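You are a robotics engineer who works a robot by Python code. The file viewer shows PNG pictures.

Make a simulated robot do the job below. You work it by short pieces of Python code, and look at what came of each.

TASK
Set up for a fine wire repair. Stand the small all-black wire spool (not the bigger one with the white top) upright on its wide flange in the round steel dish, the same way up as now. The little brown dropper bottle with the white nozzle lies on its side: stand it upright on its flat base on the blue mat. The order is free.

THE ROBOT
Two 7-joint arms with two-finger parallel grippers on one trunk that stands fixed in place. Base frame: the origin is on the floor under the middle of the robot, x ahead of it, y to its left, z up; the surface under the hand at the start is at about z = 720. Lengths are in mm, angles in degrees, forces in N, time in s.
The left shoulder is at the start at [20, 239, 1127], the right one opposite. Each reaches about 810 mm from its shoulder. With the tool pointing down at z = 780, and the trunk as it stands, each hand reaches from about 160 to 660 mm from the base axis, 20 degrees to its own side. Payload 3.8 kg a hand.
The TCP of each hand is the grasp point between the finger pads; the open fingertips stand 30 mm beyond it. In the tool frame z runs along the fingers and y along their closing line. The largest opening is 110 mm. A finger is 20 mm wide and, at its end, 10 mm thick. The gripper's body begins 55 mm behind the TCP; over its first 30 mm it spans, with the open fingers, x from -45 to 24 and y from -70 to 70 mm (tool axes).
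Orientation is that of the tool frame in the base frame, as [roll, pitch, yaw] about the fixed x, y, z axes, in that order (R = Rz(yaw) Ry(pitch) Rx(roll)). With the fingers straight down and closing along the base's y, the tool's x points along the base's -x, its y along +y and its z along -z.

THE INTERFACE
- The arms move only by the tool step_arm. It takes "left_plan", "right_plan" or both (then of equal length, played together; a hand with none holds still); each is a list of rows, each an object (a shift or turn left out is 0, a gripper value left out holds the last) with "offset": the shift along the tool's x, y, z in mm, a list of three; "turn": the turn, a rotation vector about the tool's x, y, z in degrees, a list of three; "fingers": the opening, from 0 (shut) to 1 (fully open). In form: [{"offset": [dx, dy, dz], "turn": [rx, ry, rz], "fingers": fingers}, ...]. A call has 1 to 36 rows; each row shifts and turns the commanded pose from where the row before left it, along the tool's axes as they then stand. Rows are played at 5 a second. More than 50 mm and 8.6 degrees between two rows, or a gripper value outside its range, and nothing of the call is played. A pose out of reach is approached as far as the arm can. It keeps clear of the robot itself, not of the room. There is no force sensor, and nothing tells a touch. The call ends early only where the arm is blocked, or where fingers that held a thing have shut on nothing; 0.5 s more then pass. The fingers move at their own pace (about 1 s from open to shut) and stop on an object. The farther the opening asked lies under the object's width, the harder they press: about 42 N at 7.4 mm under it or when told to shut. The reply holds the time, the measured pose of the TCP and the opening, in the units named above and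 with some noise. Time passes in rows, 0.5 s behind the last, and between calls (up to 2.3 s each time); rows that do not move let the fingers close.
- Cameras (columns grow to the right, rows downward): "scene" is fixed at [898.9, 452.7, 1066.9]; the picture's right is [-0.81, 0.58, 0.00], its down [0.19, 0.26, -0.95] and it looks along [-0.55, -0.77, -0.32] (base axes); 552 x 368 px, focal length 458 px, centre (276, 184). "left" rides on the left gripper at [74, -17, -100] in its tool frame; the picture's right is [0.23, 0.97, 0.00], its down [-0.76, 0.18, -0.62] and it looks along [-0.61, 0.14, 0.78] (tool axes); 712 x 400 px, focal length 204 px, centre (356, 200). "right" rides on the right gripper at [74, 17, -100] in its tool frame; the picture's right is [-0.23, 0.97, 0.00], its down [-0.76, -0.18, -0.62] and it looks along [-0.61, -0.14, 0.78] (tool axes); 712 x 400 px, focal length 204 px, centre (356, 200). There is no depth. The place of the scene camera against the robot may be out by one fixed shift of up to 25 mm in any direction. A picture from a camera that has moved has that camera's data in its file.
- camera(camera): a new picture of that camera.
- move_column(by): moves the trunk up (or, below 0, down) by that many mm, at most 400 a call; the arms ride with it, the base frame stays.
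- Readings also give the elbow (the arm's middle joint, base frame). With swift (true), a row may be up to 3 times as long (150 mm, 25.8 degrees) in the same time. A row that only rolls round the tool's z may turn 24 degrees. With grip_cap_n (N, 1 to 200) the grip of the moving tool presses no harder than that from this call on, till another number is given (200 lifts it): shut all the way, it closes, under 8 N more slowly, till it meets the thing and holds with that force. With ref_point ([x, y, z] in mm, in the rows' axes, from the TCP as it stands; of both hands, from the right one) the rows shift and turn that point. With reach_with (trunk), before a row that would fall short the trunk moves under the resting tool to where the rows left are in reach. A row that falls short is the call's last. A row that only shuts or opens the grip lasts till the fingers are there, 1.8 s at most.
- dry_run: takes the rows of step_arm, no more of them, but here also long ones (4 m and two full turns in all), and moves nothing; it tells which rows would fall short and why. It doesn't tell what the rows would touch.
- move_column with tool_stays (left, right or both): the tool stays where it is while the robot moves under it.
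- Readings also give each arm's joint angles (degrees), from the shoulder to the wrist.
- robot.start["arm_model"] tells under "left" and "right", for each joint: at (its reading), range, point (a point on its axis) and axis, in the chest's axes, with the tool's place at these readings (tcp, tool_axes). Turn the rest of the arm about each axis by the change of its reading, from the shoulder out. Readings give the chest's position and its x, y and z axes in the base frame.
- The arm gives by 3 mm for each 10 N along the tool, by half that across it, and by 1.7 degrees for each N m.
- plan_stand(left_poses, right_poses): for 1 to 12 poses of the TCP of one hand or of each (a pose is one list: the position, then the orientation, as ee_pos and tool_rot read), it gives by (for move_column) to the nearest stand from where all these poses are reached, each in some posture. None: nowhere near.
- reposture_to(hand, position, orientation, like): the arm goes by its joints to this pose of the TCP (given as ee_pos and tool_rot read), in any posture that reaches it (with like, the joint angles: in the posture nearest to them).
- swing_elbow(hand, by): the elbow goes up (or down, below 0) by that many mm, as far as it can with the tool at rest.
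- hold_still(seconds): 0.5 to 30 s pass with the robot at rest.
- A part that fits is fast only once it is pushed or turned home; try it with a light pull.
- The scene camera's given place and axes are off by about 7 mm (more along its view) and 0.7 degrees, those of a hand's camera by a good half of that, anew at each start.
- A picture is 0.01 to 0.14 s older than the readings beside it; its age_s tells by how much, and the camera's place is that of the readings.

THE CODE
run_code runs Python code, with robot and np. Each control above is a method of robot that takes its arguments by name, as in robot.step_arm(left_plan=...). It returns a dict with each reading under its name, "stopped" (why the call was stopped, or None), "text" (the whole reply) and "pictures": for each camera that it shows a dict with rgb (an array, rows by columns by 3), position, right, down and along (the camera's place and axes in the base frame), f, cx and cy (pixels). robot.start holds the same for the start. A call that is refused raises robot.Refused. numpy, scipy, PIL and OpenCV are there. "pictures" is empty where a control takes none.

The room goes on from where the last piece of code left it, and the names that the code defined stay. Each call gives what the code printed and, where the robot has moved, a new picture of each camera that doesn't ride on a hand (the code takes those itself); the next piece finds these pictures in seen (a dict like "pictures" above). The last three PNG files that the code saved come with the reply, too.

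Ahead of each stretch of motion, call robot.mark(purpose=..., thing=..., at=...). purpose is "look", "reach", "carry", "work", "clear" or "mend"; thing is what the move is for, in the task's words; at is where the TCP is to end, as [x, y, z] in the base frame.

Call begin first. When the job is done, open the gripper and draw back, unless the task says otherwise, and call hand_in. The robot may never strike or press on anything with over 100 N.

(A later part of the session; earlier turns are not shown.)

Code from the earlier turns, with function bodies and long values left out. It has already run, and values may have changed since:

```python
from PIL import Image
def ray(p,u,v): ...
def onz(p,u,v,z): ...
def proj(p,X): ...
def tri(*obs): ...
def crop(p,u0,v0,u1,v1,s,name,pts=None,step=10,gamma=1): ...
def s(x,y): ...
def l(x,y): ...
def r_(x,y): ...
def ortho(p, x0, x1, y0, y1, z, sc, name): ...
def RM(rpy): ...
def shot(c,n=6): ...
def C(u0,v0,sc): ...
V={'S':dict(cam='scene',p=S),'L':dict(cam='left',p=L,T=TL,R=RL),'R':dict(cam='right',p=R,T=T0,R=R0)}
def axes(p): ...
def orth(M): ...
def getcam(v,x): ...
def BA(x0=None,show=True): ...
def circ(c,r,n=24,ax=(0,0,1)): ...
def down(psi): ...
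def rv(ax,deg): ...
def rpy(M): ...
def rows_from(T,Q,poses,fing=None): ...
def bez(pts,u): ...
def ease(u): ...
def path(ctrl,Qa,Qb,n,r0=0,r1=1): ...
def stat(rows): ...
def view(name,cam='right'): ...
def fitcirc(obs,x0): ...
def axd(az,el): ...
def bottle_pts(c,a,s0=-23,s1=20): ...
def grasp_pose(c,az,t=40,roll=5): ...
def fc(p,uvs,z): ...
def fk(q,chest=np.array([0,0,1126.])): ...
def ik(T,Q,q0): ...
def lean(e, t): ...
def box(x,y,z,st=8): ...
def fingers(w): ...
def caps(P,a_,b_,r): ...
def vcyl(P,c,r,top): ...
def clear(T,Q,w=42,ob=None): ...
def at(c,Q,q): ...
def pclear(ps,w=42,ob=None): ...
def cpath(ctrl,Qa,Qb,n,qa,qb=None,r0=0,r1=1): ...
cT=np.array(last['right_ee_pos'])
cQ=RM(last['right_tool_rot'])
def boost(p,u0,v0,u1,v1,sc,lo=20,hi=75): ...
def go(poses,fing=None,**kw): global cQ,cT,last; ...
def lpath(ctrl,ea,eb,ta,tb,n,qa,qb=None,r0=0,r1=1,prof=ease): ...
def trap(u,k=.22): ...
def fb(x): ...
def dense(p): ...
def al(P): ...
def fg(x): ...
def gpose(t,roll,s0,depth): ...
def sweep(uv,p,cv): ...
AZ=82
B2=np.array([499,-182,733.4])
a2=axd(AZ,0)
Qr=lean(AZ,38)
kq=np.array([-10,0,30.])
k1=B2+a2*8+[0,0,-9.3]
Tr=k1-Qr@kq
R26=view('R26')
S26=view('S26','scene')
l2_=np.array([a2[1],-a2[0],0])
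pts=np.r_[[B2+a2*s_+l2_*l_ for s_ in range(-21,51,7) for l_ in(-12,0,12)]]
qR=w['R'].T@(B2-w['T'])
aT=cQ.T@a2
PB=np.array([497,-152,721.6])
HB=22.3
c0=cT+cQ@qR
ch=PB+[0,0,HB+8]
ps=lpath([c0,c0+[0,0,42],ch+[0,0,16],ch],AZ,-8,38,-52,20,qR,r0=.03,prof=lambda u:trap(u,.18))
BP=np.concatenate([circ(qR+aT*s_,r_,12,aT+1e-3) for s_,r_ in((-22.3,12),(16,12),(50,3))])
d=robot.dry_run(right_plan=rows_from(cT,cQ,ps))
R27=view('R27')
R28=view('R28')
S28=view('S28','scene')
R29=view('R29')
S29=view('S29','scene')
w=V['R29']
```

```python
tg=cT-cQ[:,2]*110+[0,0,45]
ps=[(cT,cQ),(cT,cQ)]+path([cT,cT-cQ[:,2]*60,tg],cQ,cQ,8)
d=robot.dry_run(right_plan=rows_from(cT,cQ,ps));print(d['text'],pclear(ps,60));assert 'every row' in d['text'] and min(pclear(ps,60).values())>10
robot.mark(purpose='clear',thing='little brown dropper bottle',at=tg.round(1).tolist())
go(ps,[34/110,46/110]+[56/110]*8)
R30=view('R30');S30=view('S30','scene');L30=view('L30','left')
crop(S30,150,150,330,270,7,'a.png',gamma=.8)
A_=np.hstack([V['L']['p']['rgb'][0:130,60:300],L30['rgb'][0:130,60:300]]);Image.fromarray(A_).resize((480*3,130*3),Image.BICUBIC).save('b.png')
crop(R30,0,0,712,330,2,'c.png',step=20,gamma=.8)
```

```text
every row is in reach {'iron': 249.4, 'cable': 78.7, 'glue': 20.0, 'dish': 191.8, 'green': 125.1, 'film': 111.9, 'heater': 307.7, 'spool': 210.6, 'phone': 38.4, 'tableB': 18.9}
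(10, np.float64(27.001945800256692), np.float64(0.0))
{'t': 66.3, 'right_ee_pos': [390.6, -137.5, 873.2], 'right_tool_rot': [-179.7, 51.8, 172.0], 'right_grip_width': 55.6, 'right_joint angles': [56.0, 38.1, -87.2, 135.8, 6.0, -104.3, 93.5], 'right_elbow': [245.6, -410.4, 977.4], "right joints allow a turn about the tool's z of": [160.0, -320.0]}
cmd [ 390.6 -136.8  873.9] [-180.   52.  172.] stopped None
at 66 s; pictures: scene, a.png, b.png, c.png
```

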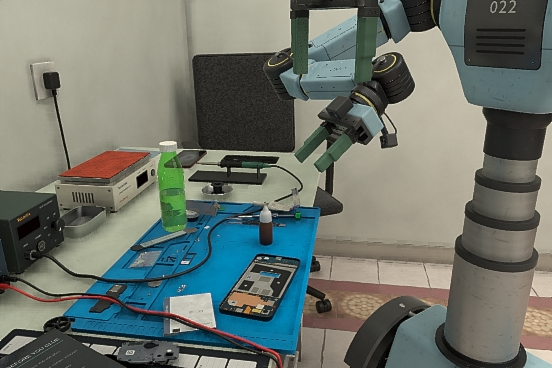

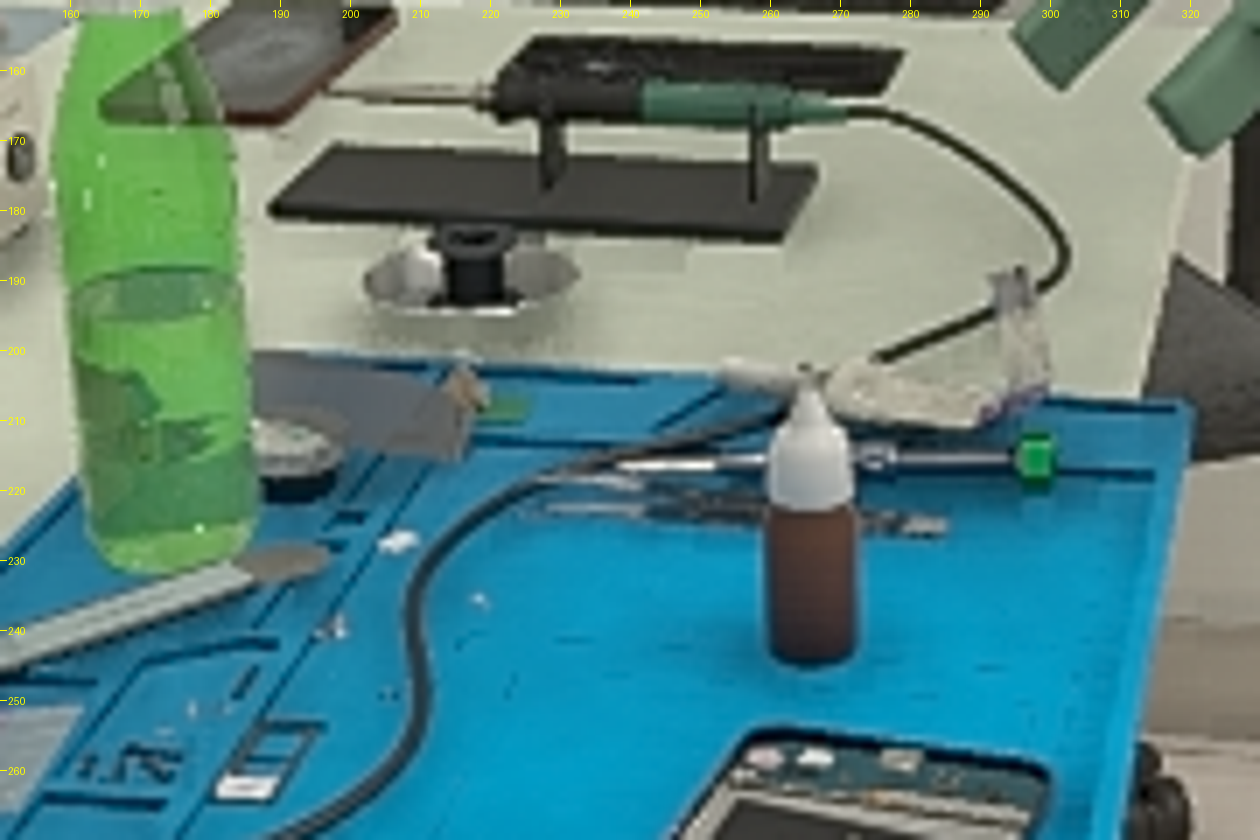

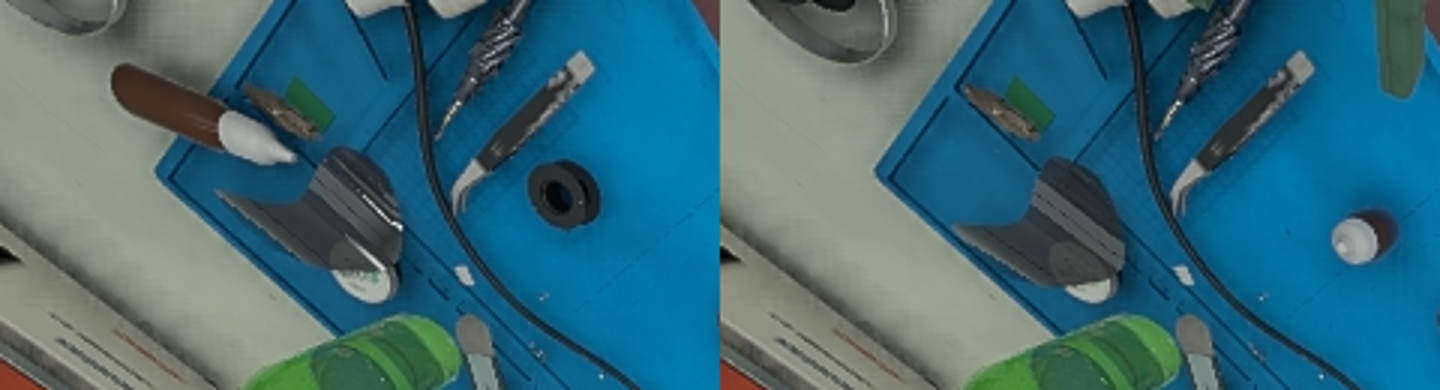

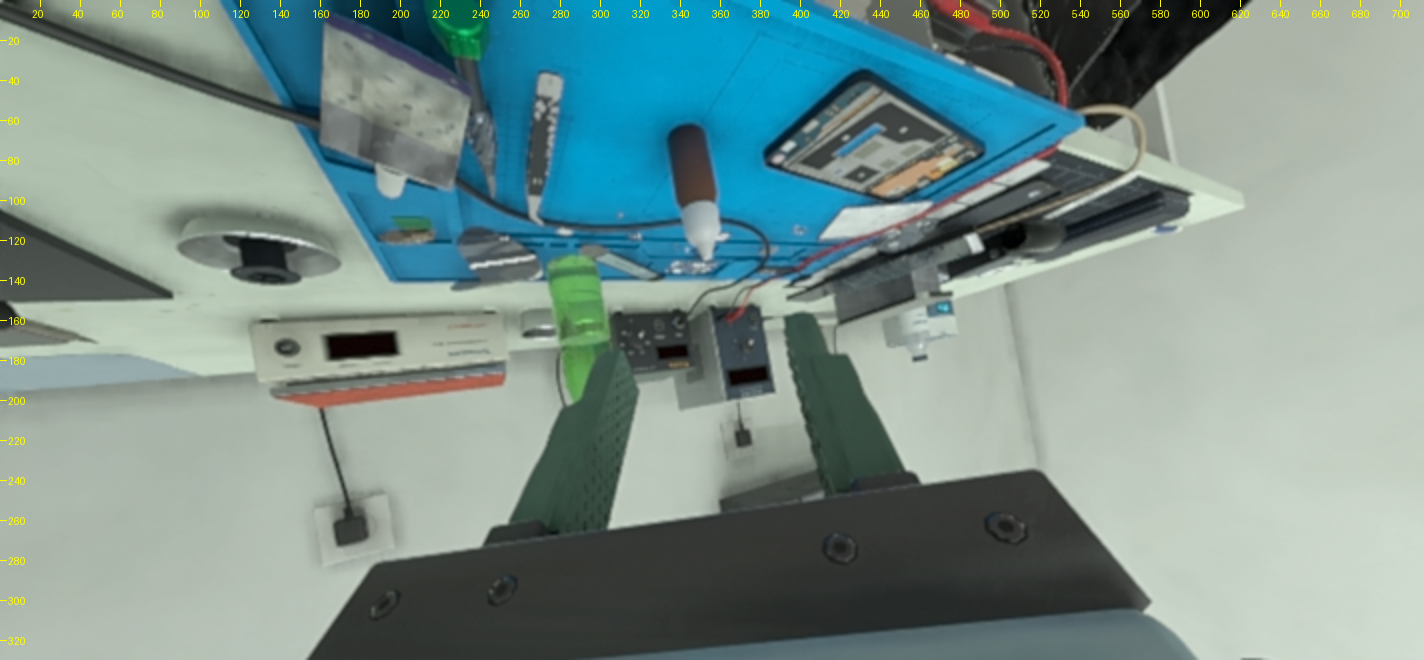

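```python
def z_(a_,sc): return np.array(Image.fromarray((255*(a_/255.)**.7).astype(np.uint8)).resize((a_.shape[1]*sc,a_.shape[0]*sc),Image.BICUBIC))
Image.fromarray(np.hstack([z_(V['L']['p']['rgb'][15:110,120:205],8),z_(L30['rgb'][15:110,120:205],8)])).save('a.png')
a_=V['S']['p']['rgb'].astype(float);b_=S30['rgb'].astype(float);b_*=np.median(a_/np.maximum(b_,1))
Image.fromarray(np.clip(np.abs(a_-b_)*4,0,255).astype(np.uint8)).resize((1104,736)).save('b.png')
Image.fromarray(np.hstack([z_(V['R3']['p']['rgb'][210:255,355:395],12),z_(V['R9']['p']['rgb'][232:277,255:305],12)])).save('c.png')
```

```text
at 66 s; pictures: a.png, b.png, c.png
```

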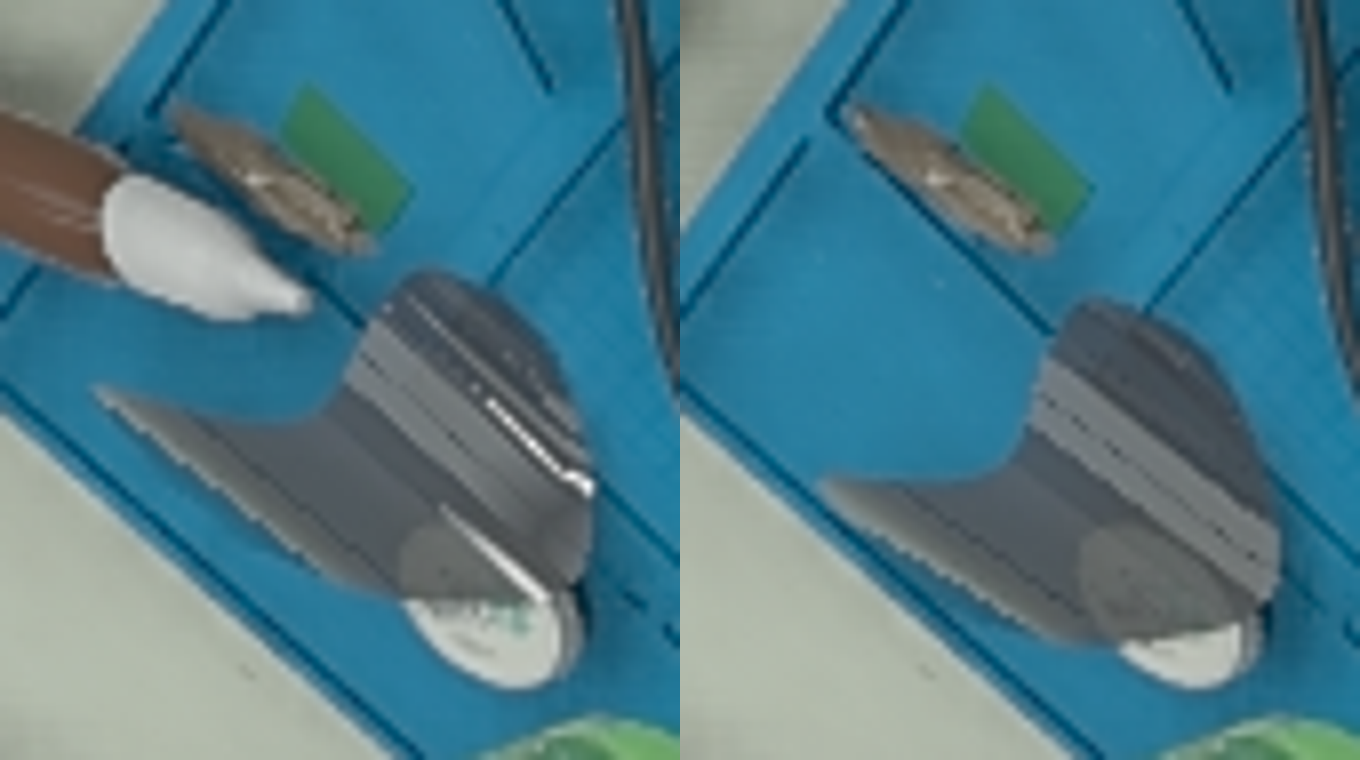

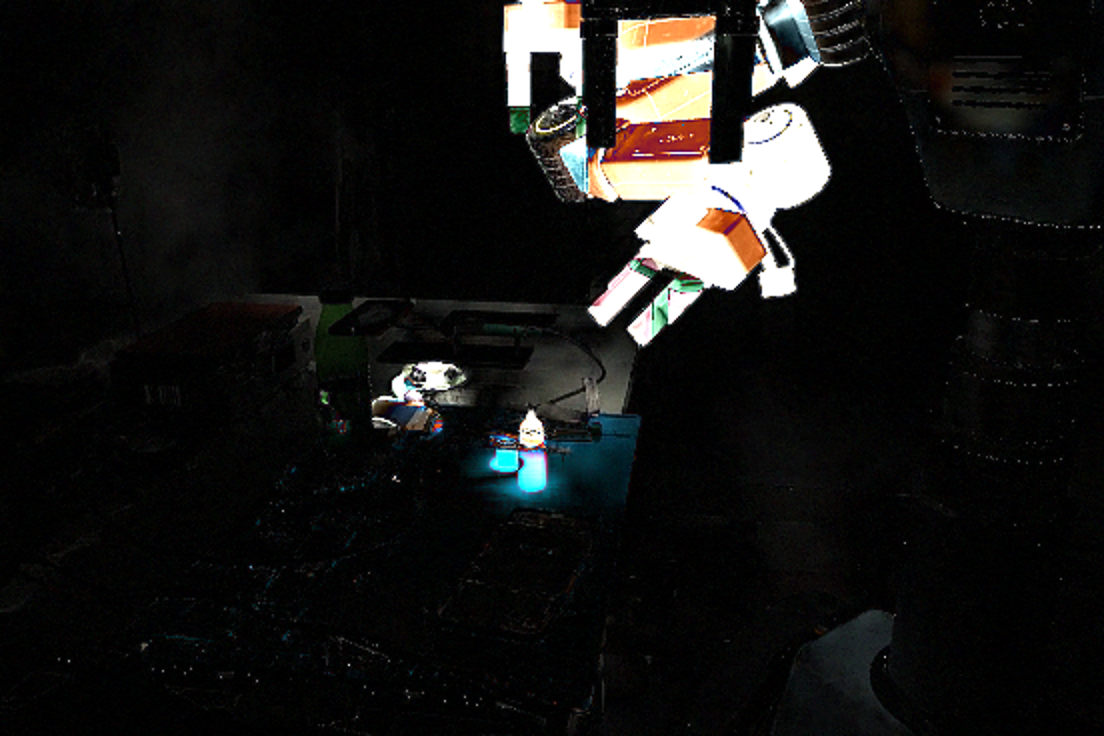

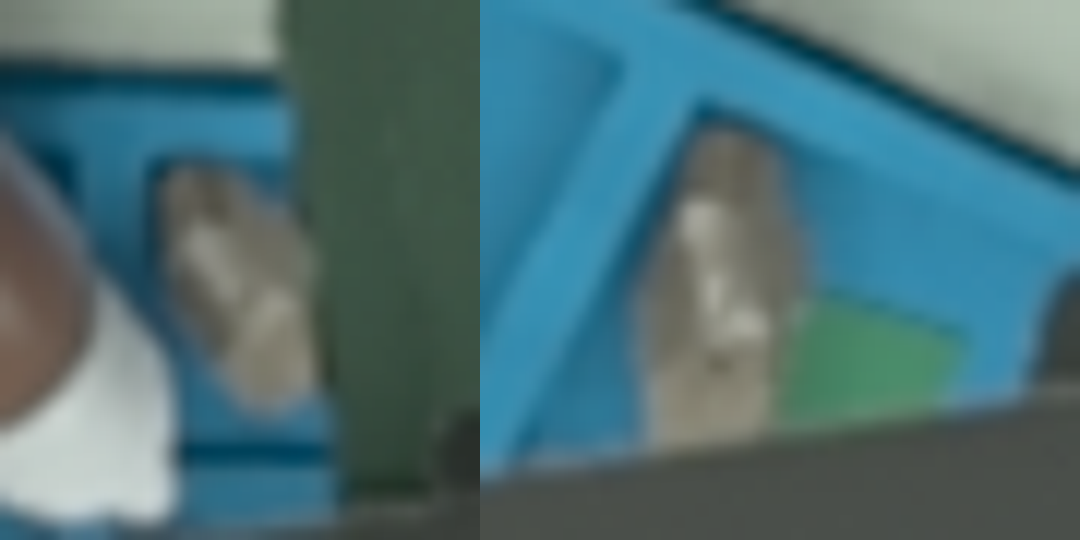

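Request:
hand_in()

```text
Handed in.
```

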